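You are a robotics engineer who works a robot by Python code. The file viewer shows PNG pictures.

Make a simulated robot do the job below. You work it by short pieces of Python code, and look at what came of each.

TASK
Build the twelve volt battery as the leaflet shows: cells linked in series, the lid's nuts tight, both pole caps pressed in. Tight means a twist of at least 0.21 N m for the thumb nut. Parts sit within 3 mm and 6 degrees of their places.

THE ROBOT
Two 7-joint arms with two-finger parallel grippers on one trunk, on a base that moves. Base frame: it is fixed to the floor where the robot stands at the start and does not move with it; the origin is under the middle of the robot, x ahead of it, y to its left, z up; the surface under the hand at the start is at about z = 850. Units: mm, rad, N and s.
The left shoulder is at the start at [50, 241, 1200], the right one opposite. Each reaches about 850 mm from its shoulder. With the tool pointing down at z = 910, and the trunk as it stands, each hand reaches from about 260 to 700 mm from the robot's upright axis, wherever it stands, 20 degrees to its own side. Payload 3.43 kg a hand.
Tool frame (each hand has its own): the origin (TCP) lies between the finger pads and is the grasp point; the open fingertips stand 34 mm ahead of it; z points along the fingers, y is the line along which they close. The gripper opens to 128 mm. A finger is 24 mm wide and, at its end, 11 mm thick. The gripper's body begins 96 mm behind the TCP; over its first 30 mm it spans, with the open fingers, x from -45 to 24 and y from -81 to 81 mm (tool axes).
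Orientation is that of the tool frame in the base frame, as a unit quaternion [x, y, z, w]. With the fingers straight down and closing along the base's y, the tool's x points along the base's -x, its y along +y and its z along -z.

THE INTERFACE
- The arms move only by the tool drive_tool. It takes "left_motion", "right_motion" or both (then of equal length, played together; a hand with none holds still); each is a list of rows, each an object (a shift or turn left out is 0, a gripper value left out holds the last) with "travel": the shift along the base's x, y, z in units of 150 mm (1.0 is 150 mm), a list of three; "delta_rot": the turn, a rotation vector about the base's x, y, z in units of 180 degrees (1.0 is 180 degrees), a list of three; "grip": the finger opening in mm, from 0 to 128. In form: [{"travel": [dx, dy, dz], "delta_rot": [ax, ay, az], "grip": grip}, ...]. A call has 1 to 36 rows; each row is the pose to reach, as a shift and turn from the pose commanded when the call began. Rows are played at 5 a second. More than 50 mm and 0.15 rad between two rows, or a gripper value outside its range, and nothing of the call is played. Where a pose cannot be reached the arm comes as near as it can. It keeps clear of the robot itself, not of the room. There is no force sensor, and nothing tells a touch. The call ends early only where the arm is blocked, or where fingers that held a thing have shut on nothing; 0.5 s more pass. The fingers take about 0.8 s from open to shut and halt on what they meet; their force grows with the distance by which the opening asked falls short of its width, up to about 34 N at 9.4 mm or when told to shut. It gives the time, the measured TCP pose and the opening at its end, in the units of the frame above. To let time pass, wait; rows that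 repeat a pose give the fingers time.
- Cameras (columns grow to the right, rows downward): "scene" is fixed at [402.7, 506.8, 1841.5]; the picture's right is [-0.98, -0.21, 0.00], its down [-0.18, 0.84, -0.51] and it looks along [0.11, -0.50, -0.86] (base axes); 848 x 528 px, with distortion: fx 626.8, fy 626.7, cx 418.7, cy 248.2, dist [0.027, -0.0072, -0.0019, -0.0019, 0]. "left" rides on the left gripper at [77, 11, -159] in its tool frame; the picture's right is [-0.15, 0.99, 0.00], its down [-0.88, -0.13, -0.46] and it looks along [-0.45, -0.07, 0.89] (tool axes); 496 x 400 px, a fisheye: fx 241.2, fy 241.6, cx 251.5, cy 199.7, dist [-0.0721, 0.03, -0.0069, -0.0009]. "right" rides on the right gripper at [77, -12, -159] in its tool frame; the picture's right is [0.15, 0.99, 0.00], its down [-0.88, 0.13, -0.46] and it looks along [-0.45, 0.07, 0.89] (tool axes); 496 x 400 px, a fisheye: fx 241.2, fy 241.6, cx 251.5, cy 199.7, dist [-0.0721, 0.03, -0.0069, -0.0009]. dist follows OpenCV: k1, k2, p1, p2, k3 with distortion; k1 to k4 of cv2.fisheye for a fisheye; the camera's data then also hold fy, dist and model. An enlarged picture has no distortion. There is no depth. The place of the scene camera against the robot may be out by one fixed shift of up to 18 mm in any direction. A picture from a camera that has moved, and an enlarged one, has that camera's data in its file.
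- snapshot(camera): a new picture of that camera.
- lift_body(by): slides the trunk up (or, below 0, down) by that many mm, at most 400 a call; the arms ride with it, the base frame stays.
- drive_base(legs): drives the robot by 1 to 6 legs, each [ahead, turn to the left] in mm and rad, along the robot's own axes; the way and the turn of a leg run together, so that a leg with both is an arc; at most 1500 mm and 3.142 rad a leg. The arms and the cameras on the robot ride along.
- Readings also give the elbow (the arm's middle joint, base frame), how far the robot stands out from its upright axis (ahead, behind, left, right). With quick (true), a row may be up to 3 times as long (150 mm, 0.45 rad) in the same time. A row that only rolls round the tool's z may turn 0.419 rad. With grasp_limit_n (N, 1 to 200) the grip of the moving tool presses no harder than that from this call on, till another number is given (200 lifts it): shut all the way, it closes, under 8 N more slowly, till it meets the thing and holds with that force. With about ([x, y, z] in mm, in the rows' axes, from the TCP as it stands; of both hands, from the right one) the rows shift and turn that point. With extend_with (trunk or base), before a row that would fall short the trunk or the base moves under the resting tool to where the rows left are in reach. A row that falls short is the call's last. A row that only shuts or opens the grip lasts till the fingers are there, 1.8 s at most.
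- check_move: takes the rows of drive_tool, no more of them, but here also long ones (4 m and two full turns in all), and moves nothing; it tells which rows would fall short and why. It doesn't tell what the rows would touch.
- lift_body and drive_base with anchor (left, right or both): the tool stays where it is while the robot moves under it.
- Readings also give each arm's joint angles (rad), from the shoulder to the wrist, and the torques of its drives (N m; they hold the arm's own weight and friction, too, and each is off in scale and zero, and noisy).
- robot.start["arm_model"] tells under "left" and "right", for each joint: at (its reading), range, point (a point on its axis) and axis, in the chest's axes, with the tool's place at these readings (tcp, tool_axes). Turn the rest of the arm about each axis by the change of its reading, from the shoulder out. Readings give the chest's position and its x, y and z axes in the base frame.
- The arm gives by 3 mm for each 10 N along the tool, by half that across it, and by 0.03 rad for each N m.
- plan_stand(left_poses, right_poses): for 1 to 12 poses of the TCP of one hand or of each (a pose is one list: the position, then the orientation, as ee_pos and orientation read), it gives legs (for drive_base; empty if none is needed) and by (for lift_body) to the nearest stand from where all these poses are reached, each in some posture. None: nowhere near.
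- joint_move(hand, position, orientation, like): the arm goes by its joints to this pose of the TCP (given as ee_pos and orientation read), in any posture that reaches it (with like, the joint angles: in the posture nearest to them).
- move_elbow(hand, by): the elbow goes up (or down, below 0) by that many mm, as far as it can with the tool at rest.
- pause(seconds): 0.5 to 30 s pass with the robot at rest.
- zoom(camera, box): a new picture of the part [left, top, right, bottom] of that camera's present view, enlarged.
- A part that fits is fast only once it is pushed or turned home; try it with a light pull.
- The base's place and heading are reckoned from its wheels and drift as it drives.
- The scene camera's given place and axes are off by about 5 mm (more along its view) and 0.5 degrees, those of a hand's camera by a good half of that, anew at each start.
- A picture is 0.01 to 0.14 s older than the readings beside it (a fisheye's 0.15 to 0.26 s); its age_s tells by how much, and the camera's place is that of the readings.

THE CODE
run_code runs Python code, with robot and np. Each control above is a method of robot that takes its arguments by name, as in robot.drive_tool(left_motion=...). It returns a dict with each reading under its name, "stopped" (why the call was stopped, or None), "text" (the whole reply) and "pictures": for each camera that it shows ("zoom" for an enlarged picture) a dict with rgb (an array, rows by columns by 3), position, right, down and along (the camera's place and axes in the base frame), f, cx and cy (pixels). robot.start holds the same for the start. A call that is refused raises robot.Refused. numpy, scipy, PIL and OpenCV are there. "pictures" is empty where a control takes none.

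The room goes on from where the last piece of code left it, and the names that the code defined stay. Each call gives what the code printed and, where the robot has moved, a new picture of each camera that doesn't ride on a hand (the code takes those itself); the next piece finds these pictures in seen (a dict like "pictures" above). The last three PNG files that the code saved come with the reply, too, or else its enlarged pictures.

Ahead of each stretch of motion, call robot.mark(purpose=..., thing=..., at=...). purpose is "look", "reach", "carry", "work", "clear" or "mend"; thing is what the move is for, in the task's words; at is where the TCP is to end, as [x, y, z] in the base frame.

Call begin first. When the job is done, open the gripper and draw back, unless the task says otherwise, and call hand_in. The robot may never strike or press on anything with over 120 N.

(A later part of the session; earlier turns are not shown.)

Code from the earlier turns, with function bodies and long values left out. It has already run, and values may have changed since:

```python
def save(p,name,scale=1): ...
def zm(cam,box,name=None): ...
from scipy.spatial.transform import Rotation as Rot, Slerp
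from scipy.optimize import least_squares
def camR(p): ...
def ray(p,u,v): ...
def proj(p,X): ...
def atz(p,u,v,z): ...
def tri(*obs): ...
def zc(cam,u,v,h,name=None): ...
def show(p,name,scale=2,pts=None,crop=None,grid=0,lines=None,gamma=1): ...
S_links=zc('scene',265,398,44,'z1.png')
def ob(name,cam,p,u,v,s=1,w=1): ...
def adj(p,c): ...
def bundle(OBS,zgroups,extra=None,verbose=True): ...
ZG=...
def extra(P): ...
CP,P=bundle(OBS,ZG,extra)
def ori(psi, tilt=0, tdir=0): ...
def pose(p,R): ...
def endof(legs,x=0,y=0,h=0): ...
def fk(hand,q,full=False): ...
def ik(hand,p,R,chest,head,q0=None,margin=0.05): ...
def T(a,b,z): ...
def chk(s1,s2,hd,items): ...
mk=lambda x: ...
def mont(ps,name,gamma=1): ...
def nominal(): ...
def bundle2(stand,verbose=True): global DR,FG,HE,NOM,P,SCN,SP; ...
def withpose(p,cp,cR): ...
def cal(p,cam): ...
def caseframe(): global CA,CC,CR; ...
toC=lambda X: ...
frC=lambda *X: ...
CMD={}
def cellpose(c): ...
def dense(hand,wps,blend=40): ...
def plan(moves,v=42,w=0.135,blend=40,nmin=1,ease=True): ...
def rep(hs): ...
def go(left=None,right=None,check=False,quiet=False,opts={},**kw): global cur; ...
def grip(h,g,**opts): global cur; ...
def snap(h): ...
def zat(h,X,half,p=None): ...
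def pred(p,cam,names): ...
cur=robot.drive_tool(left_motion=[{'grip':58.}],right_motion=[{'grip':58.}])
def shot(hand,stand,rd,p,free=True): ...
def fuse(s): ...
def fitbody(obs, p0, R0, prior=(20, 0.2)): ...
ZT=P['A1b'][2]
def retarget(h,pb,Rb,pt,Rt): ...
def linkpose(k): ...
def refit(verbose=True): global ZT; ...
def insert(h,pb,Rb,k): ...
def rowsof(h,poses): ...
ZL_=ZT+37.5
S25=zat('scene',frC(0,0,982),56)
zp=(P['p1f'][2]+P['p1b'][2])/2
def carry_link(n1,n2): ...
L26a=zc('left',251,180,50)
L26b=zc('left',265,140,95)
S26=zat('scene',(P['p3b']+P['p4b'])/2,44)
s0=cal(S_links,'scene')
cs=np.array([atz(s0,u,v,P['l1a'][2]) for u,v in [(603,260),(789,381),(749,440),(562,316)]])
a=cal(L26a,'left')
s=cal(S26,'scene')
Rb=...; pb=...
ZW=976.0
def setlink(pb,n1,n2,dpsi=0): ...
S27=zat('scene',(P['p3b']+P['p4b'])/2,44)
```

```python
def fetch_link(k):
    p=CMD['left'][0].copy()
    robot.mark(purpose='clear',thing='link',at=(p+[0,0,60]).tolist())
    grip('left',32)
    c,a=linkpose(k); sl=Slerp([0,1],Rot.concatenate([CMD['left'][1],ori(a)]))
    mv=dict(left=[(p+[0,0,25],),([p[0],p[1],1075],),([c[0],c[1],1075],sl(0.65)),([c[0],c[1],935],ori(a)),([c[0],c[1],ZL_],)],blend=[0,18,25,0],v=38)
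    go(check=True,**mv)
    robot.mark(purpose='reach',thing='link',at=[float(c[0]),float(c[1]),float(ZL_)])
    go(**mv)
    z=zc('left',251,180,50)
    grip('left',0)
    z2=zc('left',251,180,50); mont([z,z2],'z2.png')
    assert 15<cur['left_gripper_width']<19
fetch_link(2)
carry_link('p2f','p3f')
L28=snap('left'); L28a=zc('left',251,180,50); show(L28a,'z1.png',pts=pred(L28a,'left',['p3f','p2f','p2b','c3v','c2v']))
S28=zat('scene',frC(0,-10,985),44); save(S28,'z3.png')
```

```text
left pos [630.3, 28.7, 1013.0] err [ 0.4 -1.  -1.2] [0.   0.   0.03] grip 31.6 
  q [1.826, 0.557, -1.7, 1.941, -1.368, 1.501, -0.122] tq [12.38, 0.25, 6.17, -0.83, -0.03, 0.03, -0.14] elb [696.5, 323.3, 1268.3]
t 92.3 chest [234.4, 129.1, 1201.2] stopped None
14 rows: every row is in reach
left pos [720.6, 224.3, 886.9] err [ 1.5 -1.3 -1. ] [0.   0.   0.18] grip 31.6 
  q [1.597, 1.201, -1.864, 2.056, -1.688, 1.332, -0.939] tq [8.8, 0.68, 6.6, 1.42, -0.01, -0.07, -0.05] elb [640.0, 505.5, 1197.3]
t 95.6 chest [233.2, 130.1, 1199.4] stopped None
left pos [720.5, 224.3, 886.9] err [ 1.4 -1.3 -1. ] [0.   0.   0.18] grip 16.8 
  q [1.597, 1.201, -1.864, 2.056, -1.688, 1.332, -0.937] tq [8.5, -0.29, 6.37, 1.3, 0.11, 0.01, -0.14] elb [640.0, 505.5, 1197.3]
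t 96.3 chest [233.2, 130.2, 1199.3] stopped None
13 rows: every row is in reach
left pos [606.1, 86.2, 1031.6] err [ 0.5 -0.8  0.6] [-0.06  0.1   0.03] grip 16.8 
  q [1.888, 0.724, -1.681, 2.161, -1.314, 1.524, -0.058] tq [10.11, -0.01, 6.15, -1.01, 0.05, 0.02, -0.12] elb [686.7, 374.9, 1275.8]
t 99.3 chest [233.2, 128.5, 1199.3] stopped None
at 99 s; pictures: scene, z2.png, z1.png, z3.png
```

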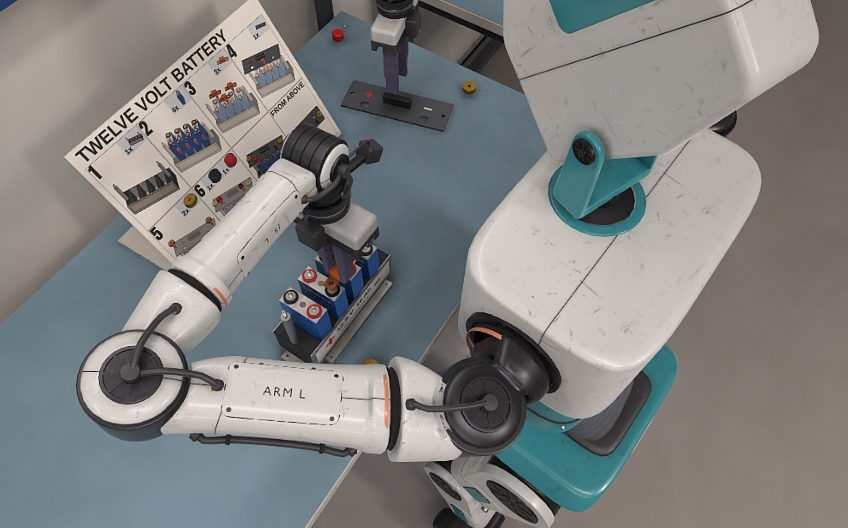

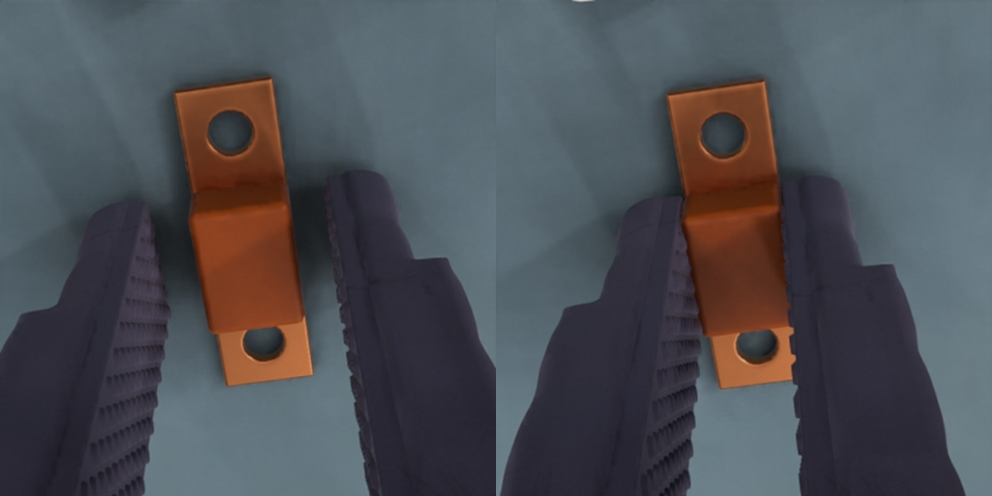

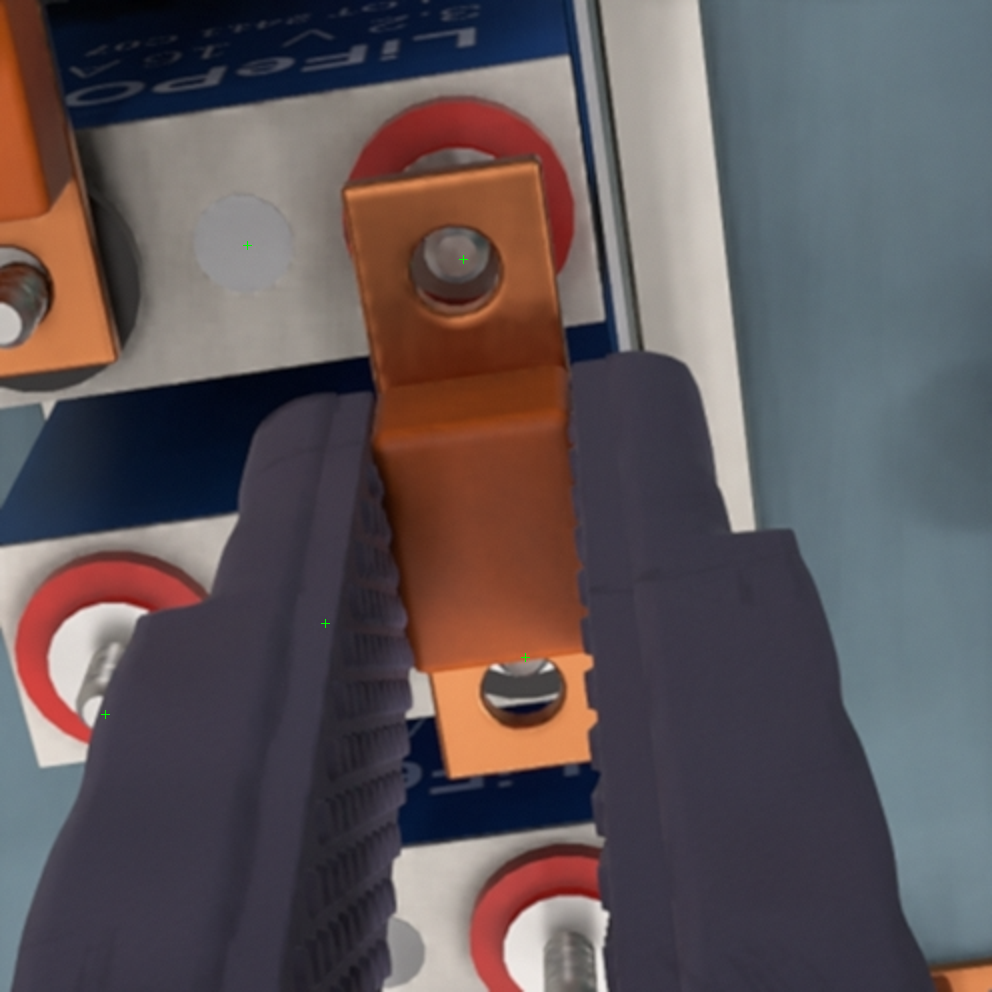

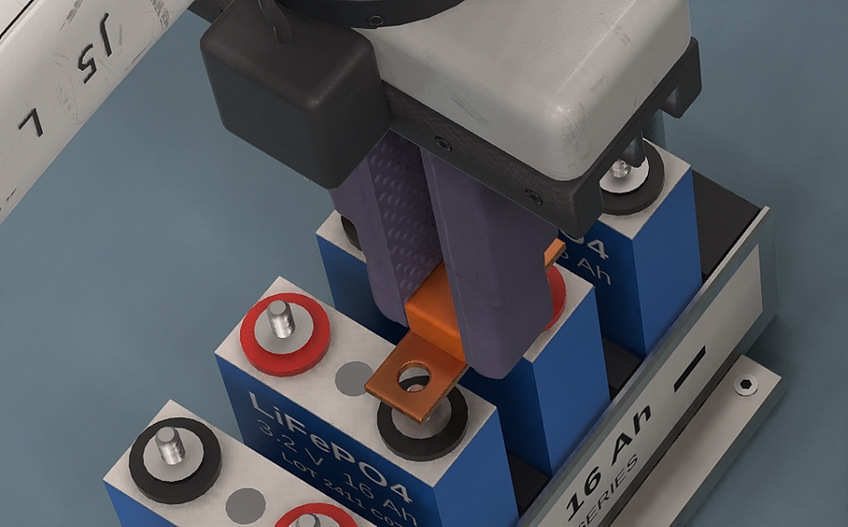

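```python
def reloc(cam,obs):
    # obs: (picture,name or point,u,v,scale) all from one pose; returns a function that calibrates pictures of that pose
    c=cal(obs[0][0],cam); p0=c['position']; R0_=Rot.from_matrix(camR(c)); tp=np.array(cur[cam+'_ee_pos'])
    D=[camR(p).T@ray(p,(u+.5)/s-.5,(v+.5)/s-.5)[1] for p,n,u,v,s in obs]; X=[P[o[1]] if isinstance(o[1],str) else o[1] for o in obs]
    def g(x): dR=Rot.from_rotvec(x[3:]); return tp+x[:3]+dR.apply(p0-tp),dR*R0_
    def f(x):
        cp,cR=g(x); return np.r_[np.ravel([np.cross(Xi-cp,cR.apply(d)) for Xi,d in zip(X,D)])/0.15,x[:3]/0.8,x[3:]/0.0012]
    s=least_squares(f,np.zeros(6)); print('reloc',s.x[:3].round(2),np.degrees(s.x[3:]).round(2),(np.linalg.norm(s.fun[:-6].reshape(-1,3),axis=1)*.15).round(2))
    return lambda p:withpose(p,*g(s.x))
a=reloc('left',[(L28a,'c3v',244,244,2),(L28a,'p3f',457,255,2),(L28a,'p3b',3,324,2)])(L28a); s=cal(S28,'scene')
pb,Rb=fitbody([(a,456.5,271,2,[0,-21.5,0]),(a,523,690,2,[0,21.5,0]),(a,341,188,2,[9,-30.5,0]),(a,539,162,2,[-9,-30.5,0]),(a,450,777,2,[9,30.5,0]),
  (s,414,377,1,[0,21.5,0]),(s,365,386,1,[9,30.5,0]),(s,421,419,1,[-9,30.5,0])],frC(-22,0,996),CR,prior=(20,np.array([0.01,0.01,0.2])))
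print(toC(pb),(CR.inv()*Rb).as_rotvec(degrees=True),toC(pb+Rb.apply([0,21.5,0])),toC(pb+Rb.apply([0,-21.5,0])),toC(P['p2f']),toC(P['p3f']))
assert np.linalg.norm((pb-(P['p2f']+P['p3f'])/2)[:2])<2
setlink(pb,'p2f','p3f')
```

```text
reloc [-0.37  0.13  0.99] [ 0.    0.01 -0.04] [0.05 0.29 0.31]
fit mm [0.05 0.23 0.08 0.3  0.14 0.26 0.43 0.4 ]
[-22.237  -0.242 996.238] [-0.347  0.582 -0.035] [-22.225  21.257 996.108] [-22.25  -21.742 996.369] [-21.954  21.496 987.764] [-22.184 -20.569 987.819]
left pos [607.2, 87.1, 1015.4] err [ 1.1 -0.5  2.4] [0.   0.   0.03] grip 16.8 
  q [1.859, 0.728, -1.702, 2.171, -1.358, 1.503, -0.054] tq [8.24, -1.07, 4.61, -0.71, -0.16, -0.16, -0.05] elb [689.7, 375.5, 1267.8]
t 100.6 chest [232.9, 128.7, 1199.4] stopped None
at 101 s; pictures: scene, z1.png
```

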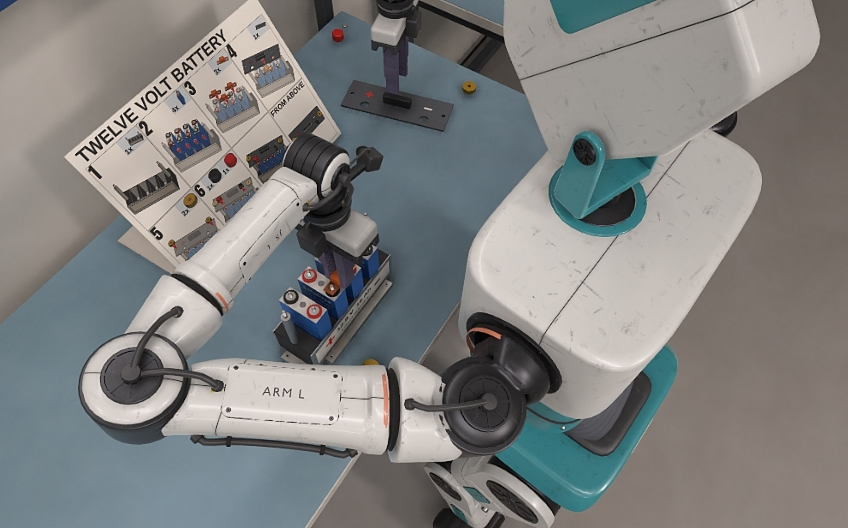

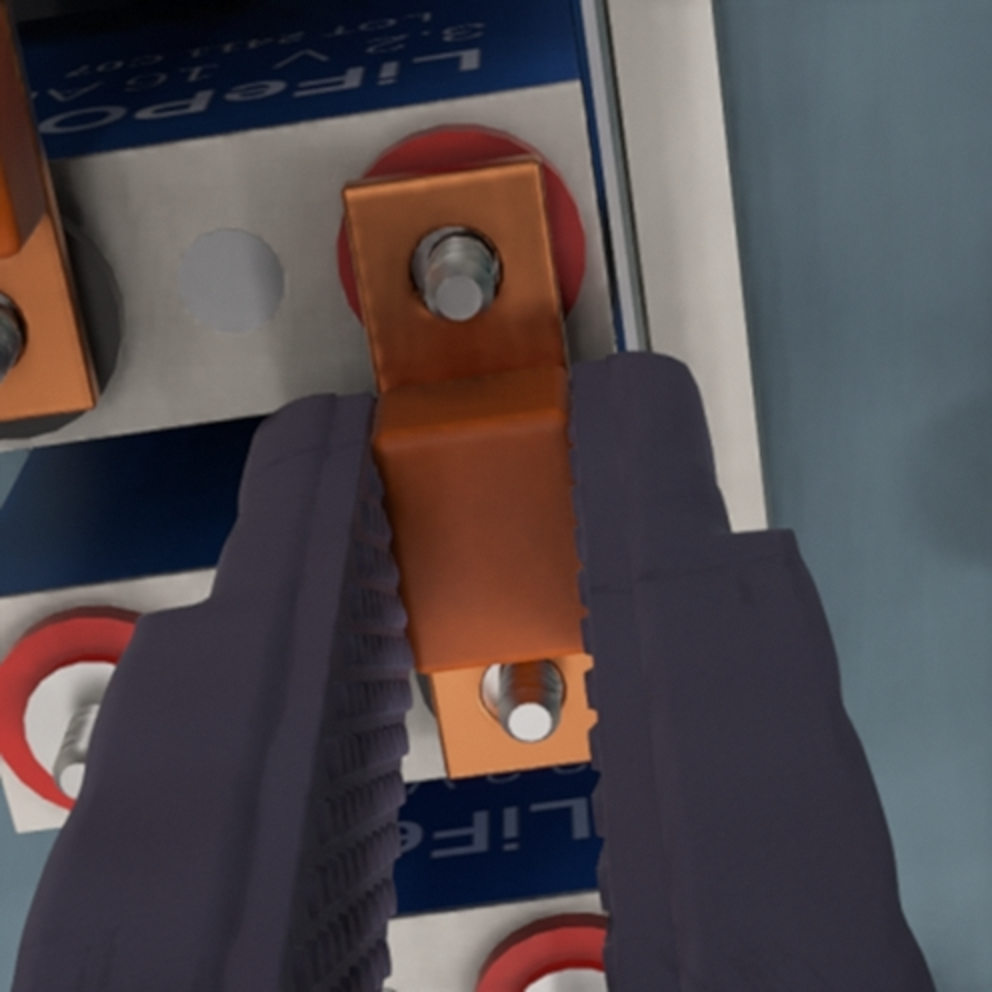

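```python
ZW=977.2
fetch_link(1)
carry_link('p1b','p2b')
L29=snap('left'); L29a=zc('left',251,180,50); show(L29a,'z1.png',pts=pred(L29a,'left',['p1f','p2f','p2b','p1b','c2v']))
S29=zat('scene',frC(0,20,985),44); save(S29,'z3.png')
```

```text
left pos [605.6, 85.5, 1013.6] err [-0.5 -2.1  0.6] [0.03 0.16 0.03] grip 31.6 
  q [1.855, 0.726, -1.703, 2.171, -1.361, 1.501, -0.052] tq [9.88, 0.15, 5.8, -0.67, -0.08, -0.14, -0.08] elb [689.6, 374.8, 1270.2]
t 101.3 chest [233.3, 128.6, 1199.1] stopped None
17 rows: every row is in reach
left pos [627.8, 263.2, 886.6] err [ 0.3  0.8 -1.3] [ 0.11 -0.02  0.08] grip 31.6 
  q [1.672, 1.4, -2.021, 2.412, -1.827, 1.328, 1.148] tq [5.42, -0.26, 5.11, 1.77, -0.09, -0.11, -0.1] elb [599.1, 552.3, 1200.3]
t 105.1 chest [232.8, 128.6, 1203.3] stopped None
left pos [627.8, 263.2, 886.4] err [ 0.3  0.8 -1.5] [ 0.11 -0.02  0.08] grip 17.0 
  q [1.67, 1.4, -2.019, 2.412, -1.827, 1.328, 1.148] tq [5.29, -0.92, 4.89, 1.53, 0.02, -0.03, -0.12] elb [599.1, 552.3, 1200.3]
t 105.8 chest [232.8, 128.5, 1203.3] stopped None
16 rows: every row is in reach
left pos [663.3, 109.8, 1032.8] err [0.3 0.3 1.8] [ 0.16 -0.03 -0.26] grip 16.9 
  q [1.874, 0.838, -1.7, 2.056, -1.346, 1.567, -0.283] tq [10.01, -1.02, 5.97, -0.52, -0.1, -0.13, -0.1] elb [682.0, 409.7, 1262.7]
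t 109.4 chest [233.1, 129.5, 1200.4] stopped None
at 109 s; pictures: scene, z2.png, z1.png, z3.png
```

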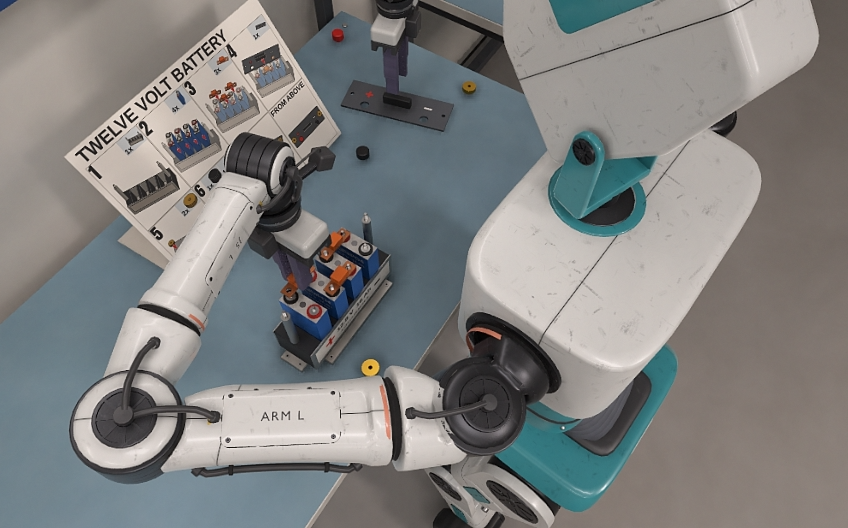

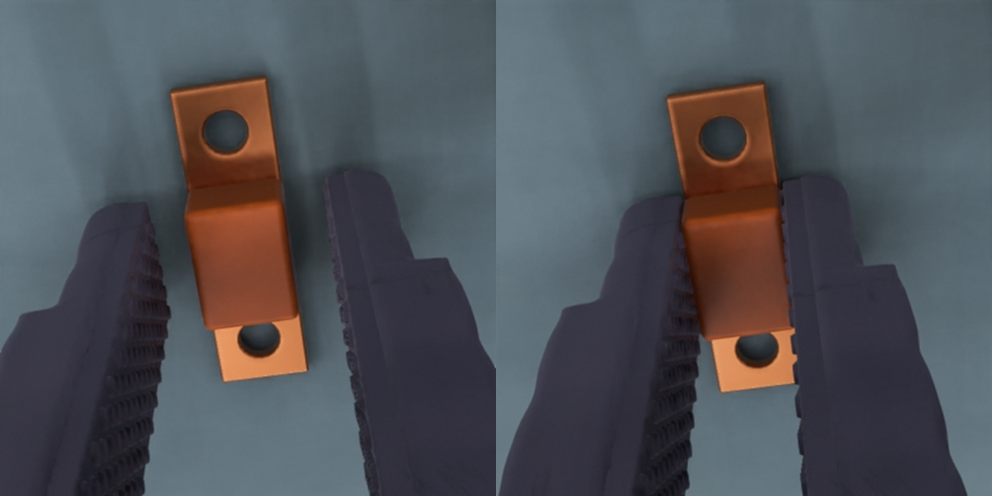

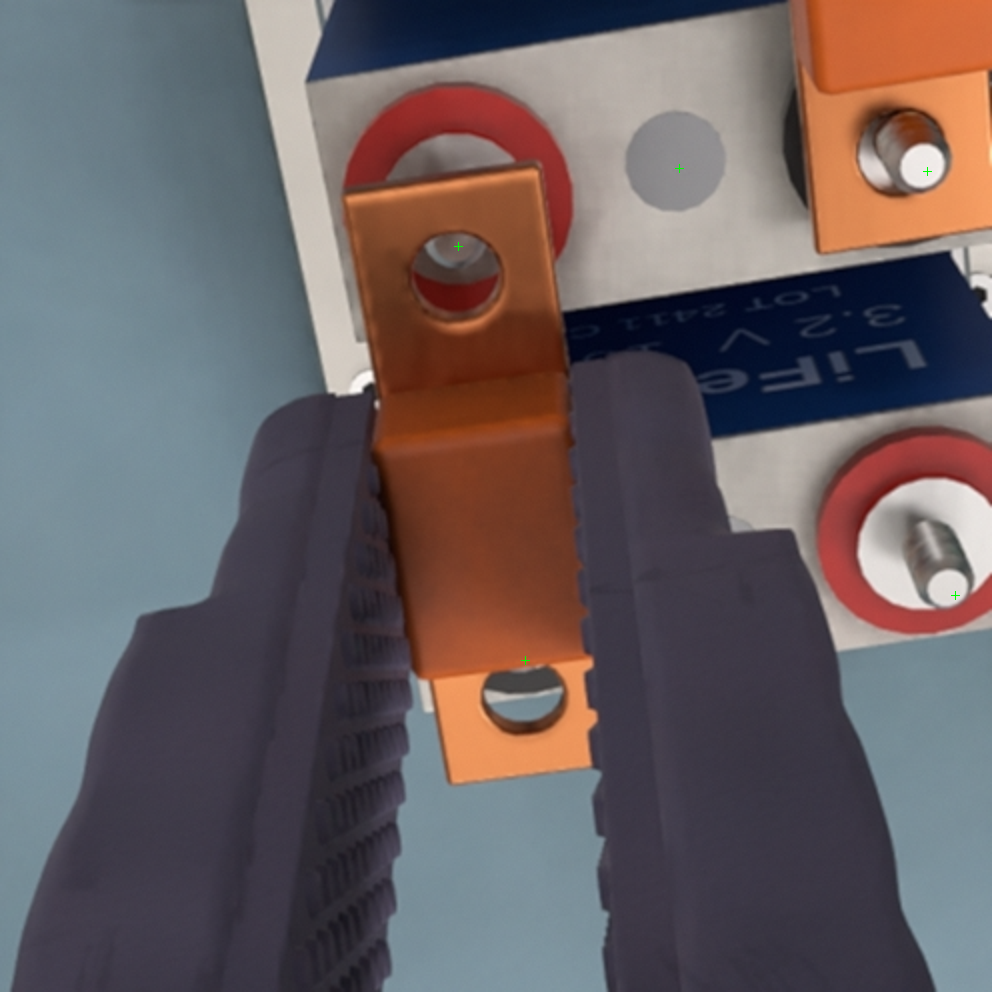

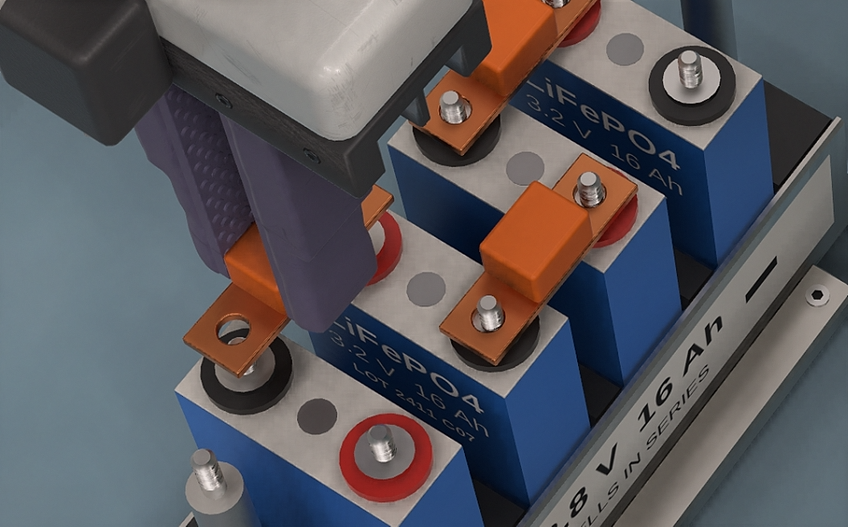

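```python
a=reloc('left',[(L29a,'c2v',675.5,161,2),(L29a,'p2f',922,166,2),(L29a,'p1f',948,588,2)])(L29a); s=cal(S29,'scene')
pb,Rb=fitbody([(a,457,277,2,[0,-21.5,0]),(a,524,697,2,[0,21.5,0]),(a,343,195,2,[9,-30.5,0]),(a,540,168,2,[-9,-30.5,0]),(a,450,784,2,[9,30.5,0]),
  (s,233,332,1,[0,21.5,0]),(s,184,340,1,[9,30.5,0]),(s,239,374,1,[-9,30.5,0]),(s,393,196,1,[-9,-30.5,0])],frC(22,43,996),CR,prior=(20,np.array([0.01,0.01,0.2])))
print(toC(pb),(CR.inv()*Rb).as_rotvec(degrees=True),toC(pb+Rb.apply([0,21.5,0])),toC(pb+Rb.apply([0,-21.5,0])),toC(P['p1b']),toC(P['p2b']))
assert np.linalg.norm((pb-(P['p1b']+P['p2b'])/2)[:2])<2
setlink(pb,'p1b','p2b')
R30=snap('right'); R30a=zc('right',255,145,105); show(R30a,'z2.png',gamma=0.8,pts=pred(R30a,'right',['lid_'+k for k in ('hm','hp','Hm','Hp','c1','c2','c3','c4')]))
R30b=zc('right',262,92,48); R30c=zc('right',242,205,48); R30d=zat('right',P['blackcap'],28,R30); R30e=zat('right',P['redcap'],28,R30); mont([R30b,R30c,R30d,R30e],'z3.png',0.7)
nA=P['nutA']; p=CMD['left'][0]
for psi in (67,100,150,200,240):
    print(psi,robot.check_move(left_motion=rowsof('left',[(p+[0,0,60],CMD['left'][1]),(np.r_[nA[:2],1075],ori(psi)),(np.r_[nA[:2],887],ori(psi))]))['text'])
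```

```text
reloc [-0.17  0.66  0.8 ] [ 0.01 -0.01  0.03] [0.13 0.13 0.18]
fit mm [0.02 0.32 0.17 0.33 0.18 0.31 0.6  0.55 0.23]
[ 21.834  43.889 996.927] [ 0.046  0.468 -0.617] [ 22.065  65.388 996.943] [ 21.602  22.391 996.91 ] [ 22.535  65.14  987.844] [ 21.96   21.434 987.801]
left pos [664.3, 107.4, 1015.0] err [ 1.1 -1.4  1.5] [ 0.    0.   -0.26] grip 16.9 
  q [1.843, 0.84, -1.716, 2.065, -1.384, 1.538, -0.276] tq [8.56, -0.81, 5.31, 0.06, -0.12, -0.2, -0.15] elb [681.6, 406.3, 1259.4]
t 110.8 chest [232.8, 129.6, 1200.5] stopped None
67 left hand would fall short: row 3 (row 3: joint 4 at its end (1 is at the shoulder); short by 164.0 mm and 0.0 rad; the last pose is in reach with the trunk moved by -200.0 mm; with extend_with the robot looks for a place from which the rows are in reach)
100 left hand would fall short: row 3 (row 3: joint 4 at its end (1 is at the shoulder); short by 165.0 mm and 0.0 rad; the last pose is in reach with the trunk moved by -200.0 mm; with extend_with the robot looks for a place from which the rows are in reach)
150 left hand would fall short: row 3 (row 3: joint 4 at its end (1 is at the shoulder); short by 163.0 mm and 0.0 rad; the last pose is in reach with the trunk moved by -200.0 mm; with extend_with the robot looks for a place from which the rows are in reach)
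200 left hand would fall short: row 3 (row 3: joint 4 at its end (1 is at the shoulder); short by 165.0 mm and 0.0 rad; the last pose is in reach with the trunk moved by -200.0 mm; with extend_with the robot looks for a place from which the rows are in reach)
240 left hand would fall short: row 3 (row 3: joint 4, 7 at its end (1 is at the shoulder); short by 163.0 mm and 0.0 rad; the last pose is in reach with the trunk moved by -200.0 mm; with extend_with the robot looks for a place from which the rows are in reach)
at 111 s; pictures: scene, z1.png, z2.png, z3.png
```

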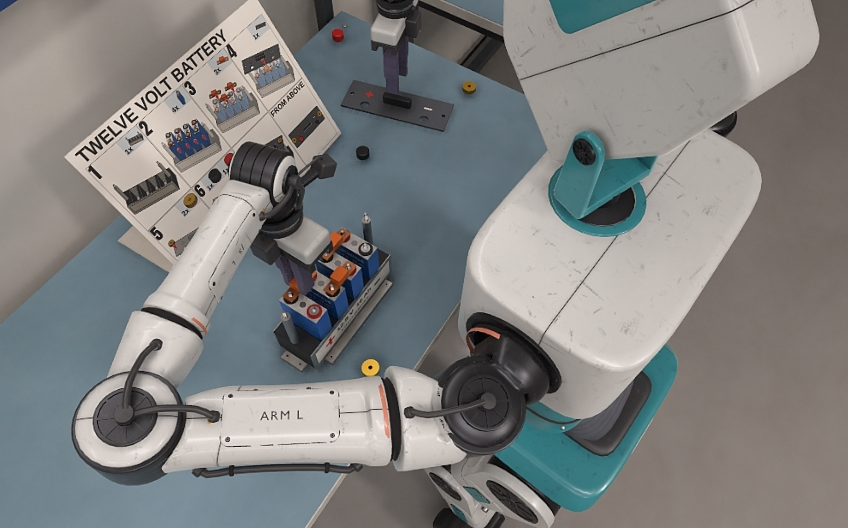

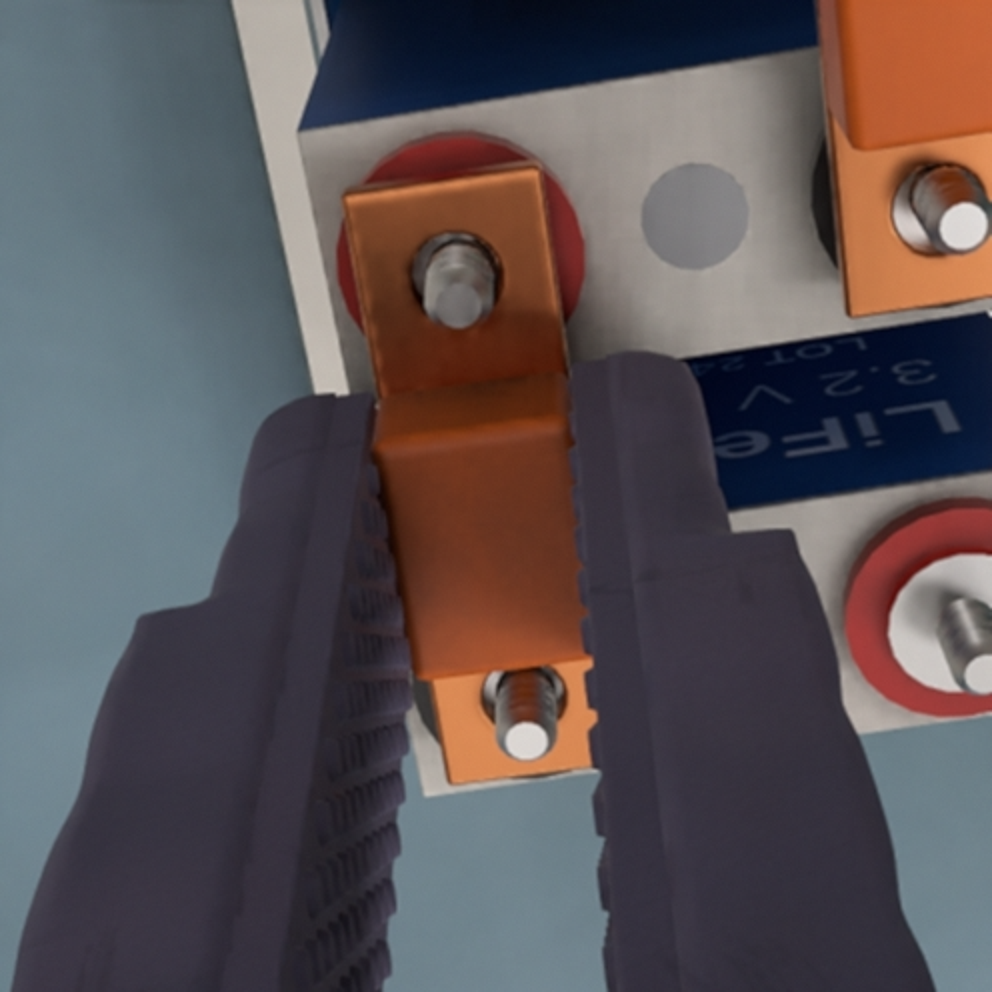

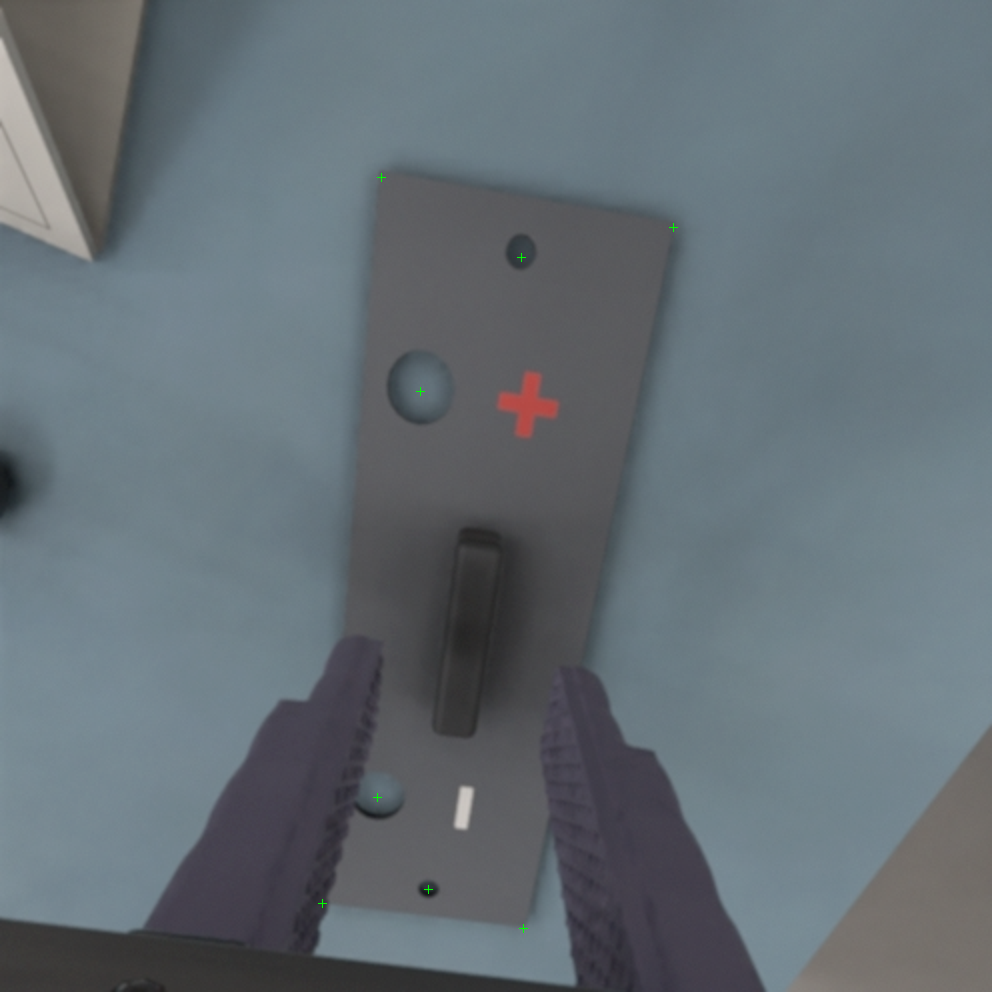

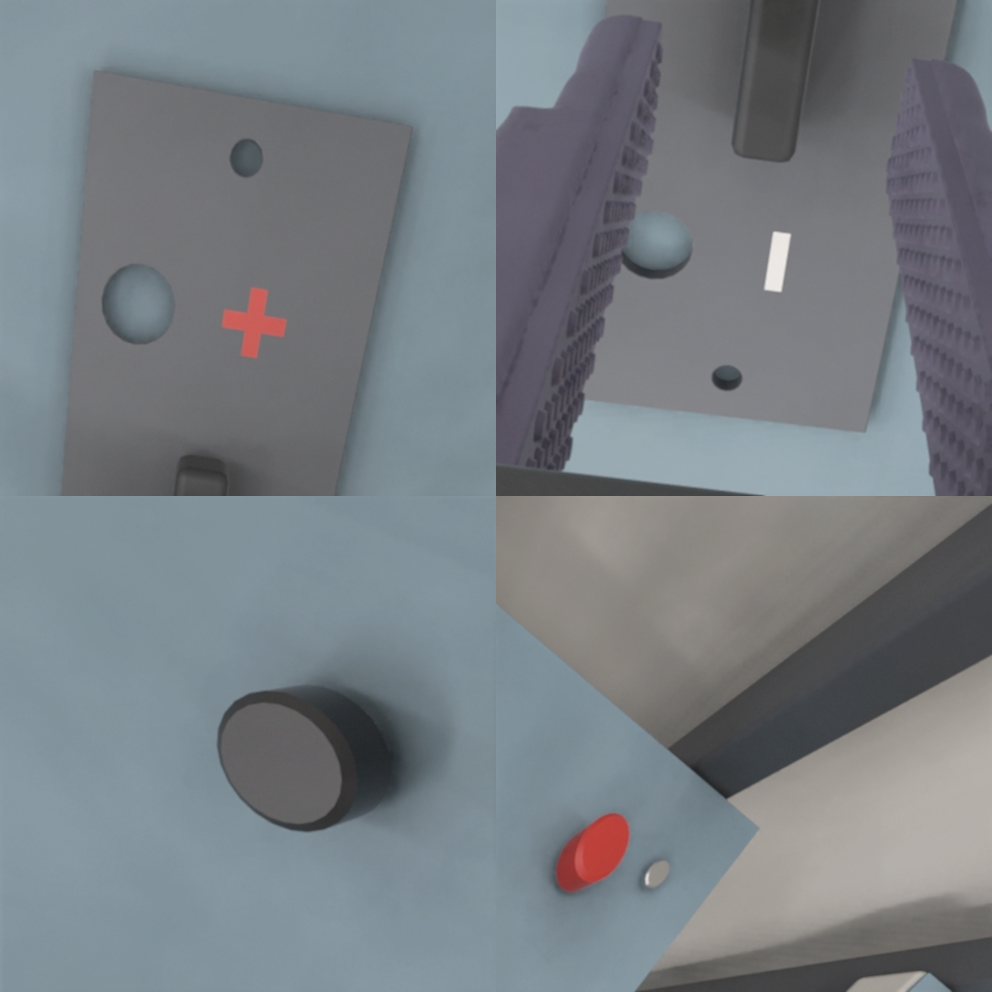

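```python
for n,u,v in [('lid_hp',246.5,158),('lid_Hp',138.5,304),('lid_plus',254.5,323),('lid_c4',95,70),('lid_c1',411,127)]: ob(n,'right',R30b,u,v)
for n,u,v in [('lid_hm',727,377.5),('lid_minus',777.5,262),('lid_c2',865,432),('lid_Hm',656.5,245)]: ob(n,'right',R30c,u-496,v)
ob('blackcap','right',R30d,281,762.5-496); ob('redcap','right',R30e,605-496,848-496,1,0.5); ob('tab_far','right',R30e,760-496,828-496)
refit()
cl=(P['lid_hm']+P['lid_hp'])/2; dl=P['lid_hp']-P['lid_hm']; al=np.degrees(np.arctan2(dl[1],dl[0])); print(cl,al,np.linalg.norm(dl),P['blackcap'],P['redcap'],P['nutB'])
Rlid=Rot.from_euler('z',al-90,degrees=True); LM={k[4:]:Rlid.inv().apply(P[k]-cl) for k in P if k.startswith('lid_')}; print({k:v.round(1) for k,v in LM.items()})
p=CMD['left'][0].copy()
robot.mark(purpose='clear',thing='link',at=frC(0,255,1075).tolist())
grip('left',32)
mv=dict(left=[(p+[0,0,25],),([p[0],p[1],1075],),(frC(0,255,1075),None,46)],right=[([cl[0],cl[1],cl[2]+37],ori(al-180),34)],blend={'left':[0,18],'right':0},v=38)
go(check=True,**mv)
robot.mark(purpose='reach',thing='lid',at=[float(cl[0]),float(cl[1]),float(cl[2]+37)])
go(**mv)
z=zc('right',255,145,110)
grip('right',0)
R31a=zc('right',255,145,110); mont([z,R31a],'z1.png',0.8)
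S31=zat('scene',frC(0,0,982),56); show(S31,'z2.png',1.5,pts=pred(S31,'scene',['postLtip','postRtip']))
```

```text
cost 174.4 [('FLbot', 'left', 0, 2.0), ('Dred', 'scene', 19, 1.9), ('Dblk', 'left', 2, 1.8), ('C4', 'right', 3, 1.7), ('blackcap', 'right', 3, 1.7), ('B1', 'left', 0, 1.6)] [0.6 0.9 0.4 0.5 1.  0.4 1.1 0.7]
he [[ 2.339  1.812 -5.514  0.019 -0.052 -0.126]
 [-1.484  3.545 -0.6    0.309 -0.133 -0.058]] 
sd [[0.246 0.227 0.776 0.043 0.044 0.044]
 [0.223 0.198 0.768 0.038 0.037 0.039]] 
scene [  0.645   3.998 -18.682   0.225   0.448  -0.105] fg [0.117 0.945 0.411] dr [-2.669  5.227 -0.03   0.    -0.     0.   ]
[[ 0.503 -0.43   1.009  0.028  0.003  0.003]
 [ 0.079  0.196  0.039  0.003 -0.001 -0.005]
 [-0.685 -0.274  0.013  0.009  0.017  0.02 ]
 [-0.556  0.155 -0.591  0.01   0.025 -0.023]]
case [625.872  78.034   0.   ] -22.538395428140916 table 850.4155764678924
[ 616.841 -397.04   853.638] -7.429851857930743 200.186737942656 [ 656.543 -250.67   869.43 ] [ 785.779 -568.346  869.385] [ 476.208 -467.53   863.66 ]
{'Hm': array([-21.6, -64.5,  -0. ]), 'Hp': array([-22.1,  64.7,   0. ]), 'c1': array([ 37.6, 112. ,   0. ]), 'c2': array([  37.8, -111.9,   -0. ]), 'c3': array([ -38.1, -112.1,   -0. ]), 'c4': array([-37.7, 112.1,  -0. ]), 'hm': array([   0. , -100.1,   -0. ]), 'hp': array([ -0. , 100.1,   0. ]), 'minus': array([  8.1, -64.7,   0.1]), 'plus': array([ 8.2, 64.7,  0.1])}
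left pos [663.4, 108.2, 1014.2] err [ 0.2 -0.6  0.7] [ 0.   0.  -0.1] grip 31.6 
  q [1.841, 0.84, -1.717, 2.066, -1.386, 1.536, -0.276] tq [10.17, -1.34, 6.24, -0.55, 0.0, 0.02, -0.09] elb [681.6, 406.3, 1259.4]
t 111.6 chest [233.0, 129.6, 1200.4] stopped None
9 rows: every row is in reach
left pos [723.1, 313.2, 1074.5] err [-0.5 -0.4 -0.5] [-0.13  0.19 -0.1 ] grip 46.7 
  q [1.963, 1.457, -1.611, 2.053, -1.36, 1.859, -0.862] tq [6.7, -4.38, 6.03, -0.33, -0.05, 0.04, -0.07] elb [582.2, 565.8, 1219.7]
right pos [617.6, -397.8, 890.9] err [ 0.8 -0.8  0.3] [-0.01 -0.11 -0.14] grip 34.9 
  q [1.593, 0.581, -1.892, 1.077, -1.405, 1.309, 0.108] tq [15.22, 0.22, 4.9, -0.21, 0.13, -0.1, -0.03] elb [328.9, -369.2, 1199.8]
t 114.0 chest [233.0, 129.5, 1200.6] stopped None
right pos [617.6, -397.8, 890.9] err [ 0.8 -0.8  0.3] [-0.01 -0.11 -0.14] grip 13.1 
  q [1.595, 0.583, -1.892, 1.077, -1.405, 1.309, 0.108] tq [15.08, -0.44, 4.99, -0.69, 0.23, 0.04, -0.1] elb [328.9, -369.2, 1199.8]
t 114.8 chest [233.0, 129.6, 1200.6] stopped None
at 115 s; pictures: scene, z1.png, z2.png
```

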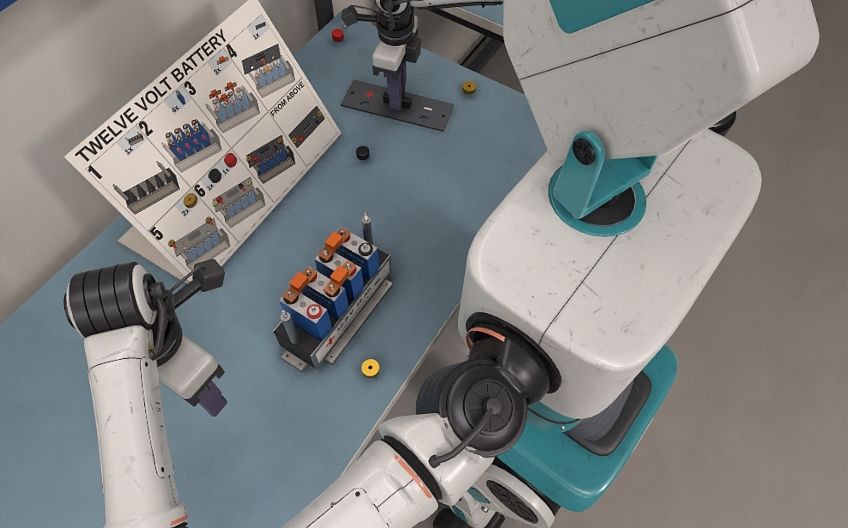

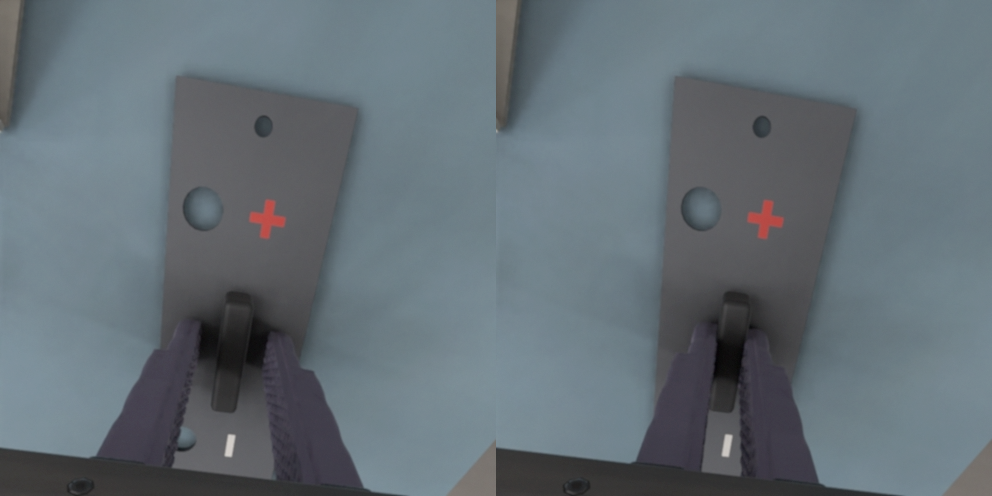

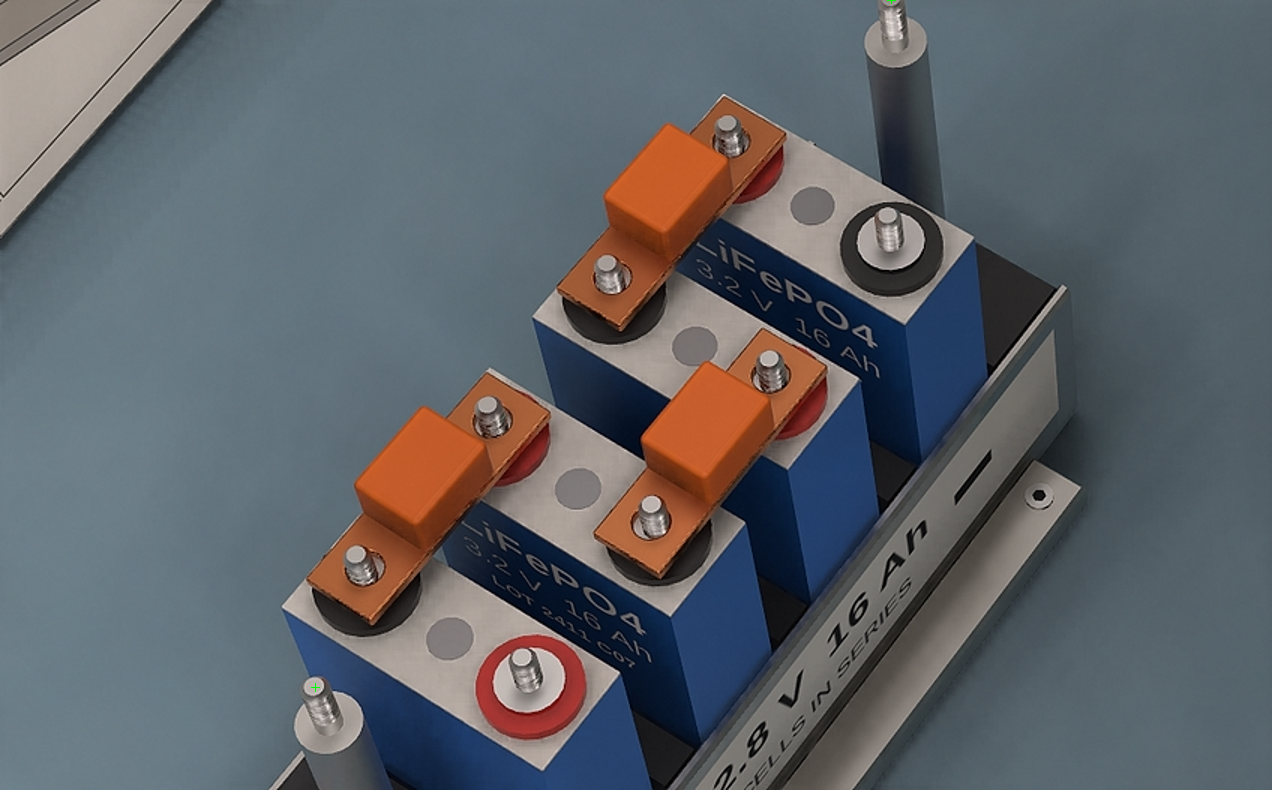

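```python
L31=snap('left'); L31a=zat('left',frC(0,55,980),70,L31)
p=CMD['right'][0].copy()
mv=dict(right=[(p+[0,0,20],),([p[0]-15,p[1]+50,1092],ori(al-180+20)),(frC(0,-120,1090),ori(CA-90)),(frC(0,0,1084),),(frC(0,0,1057),)],blend=[6,50,30,12],v=32)
go(check=True,**mv)
robot.mark(purpose='carry',thing='lid',at=frC(0,0,1035).tolist())
go(**mv)
R32=snap('right'); R32a=zc('right',255,145,110); R32b=zc('right',262,75,62); show(R32b,'z1.png',gamma=0.8,pts=pred(R32b,'right',['postLtip','p1f','s1','s2']))
S32=zat('scene',frC(0,0,1015),68); show(S32,'z2.png',1.5,gamma=0.8)
L32=snap('left'); L32a=zat('left',frC(0,55,980),70,L32); mont([L31a,L32a,R31a,R32a],'z3.png',0.8)
```

```text
23 rows: every row is in reach
right pos [625.9, 77.5, 1057.2] err [ 0.  -0.5  0.2] [ 0.03  0.16 -0.3 ] grip 13.1 
  q [1.915, -0.209, -1.637, 1.316, -1.21, 1.527, -0.161] tq [11.65, 3.75, 5.62, -1.36, 0.1, -0.13, -0.02] elb [448.0, -163.8, 1301.5]
t 119.9 chest [232.9, 128.7, 1201.3] stopped None
at 120 s; pictures: scene, z1.png, z2.png, z3.png
```

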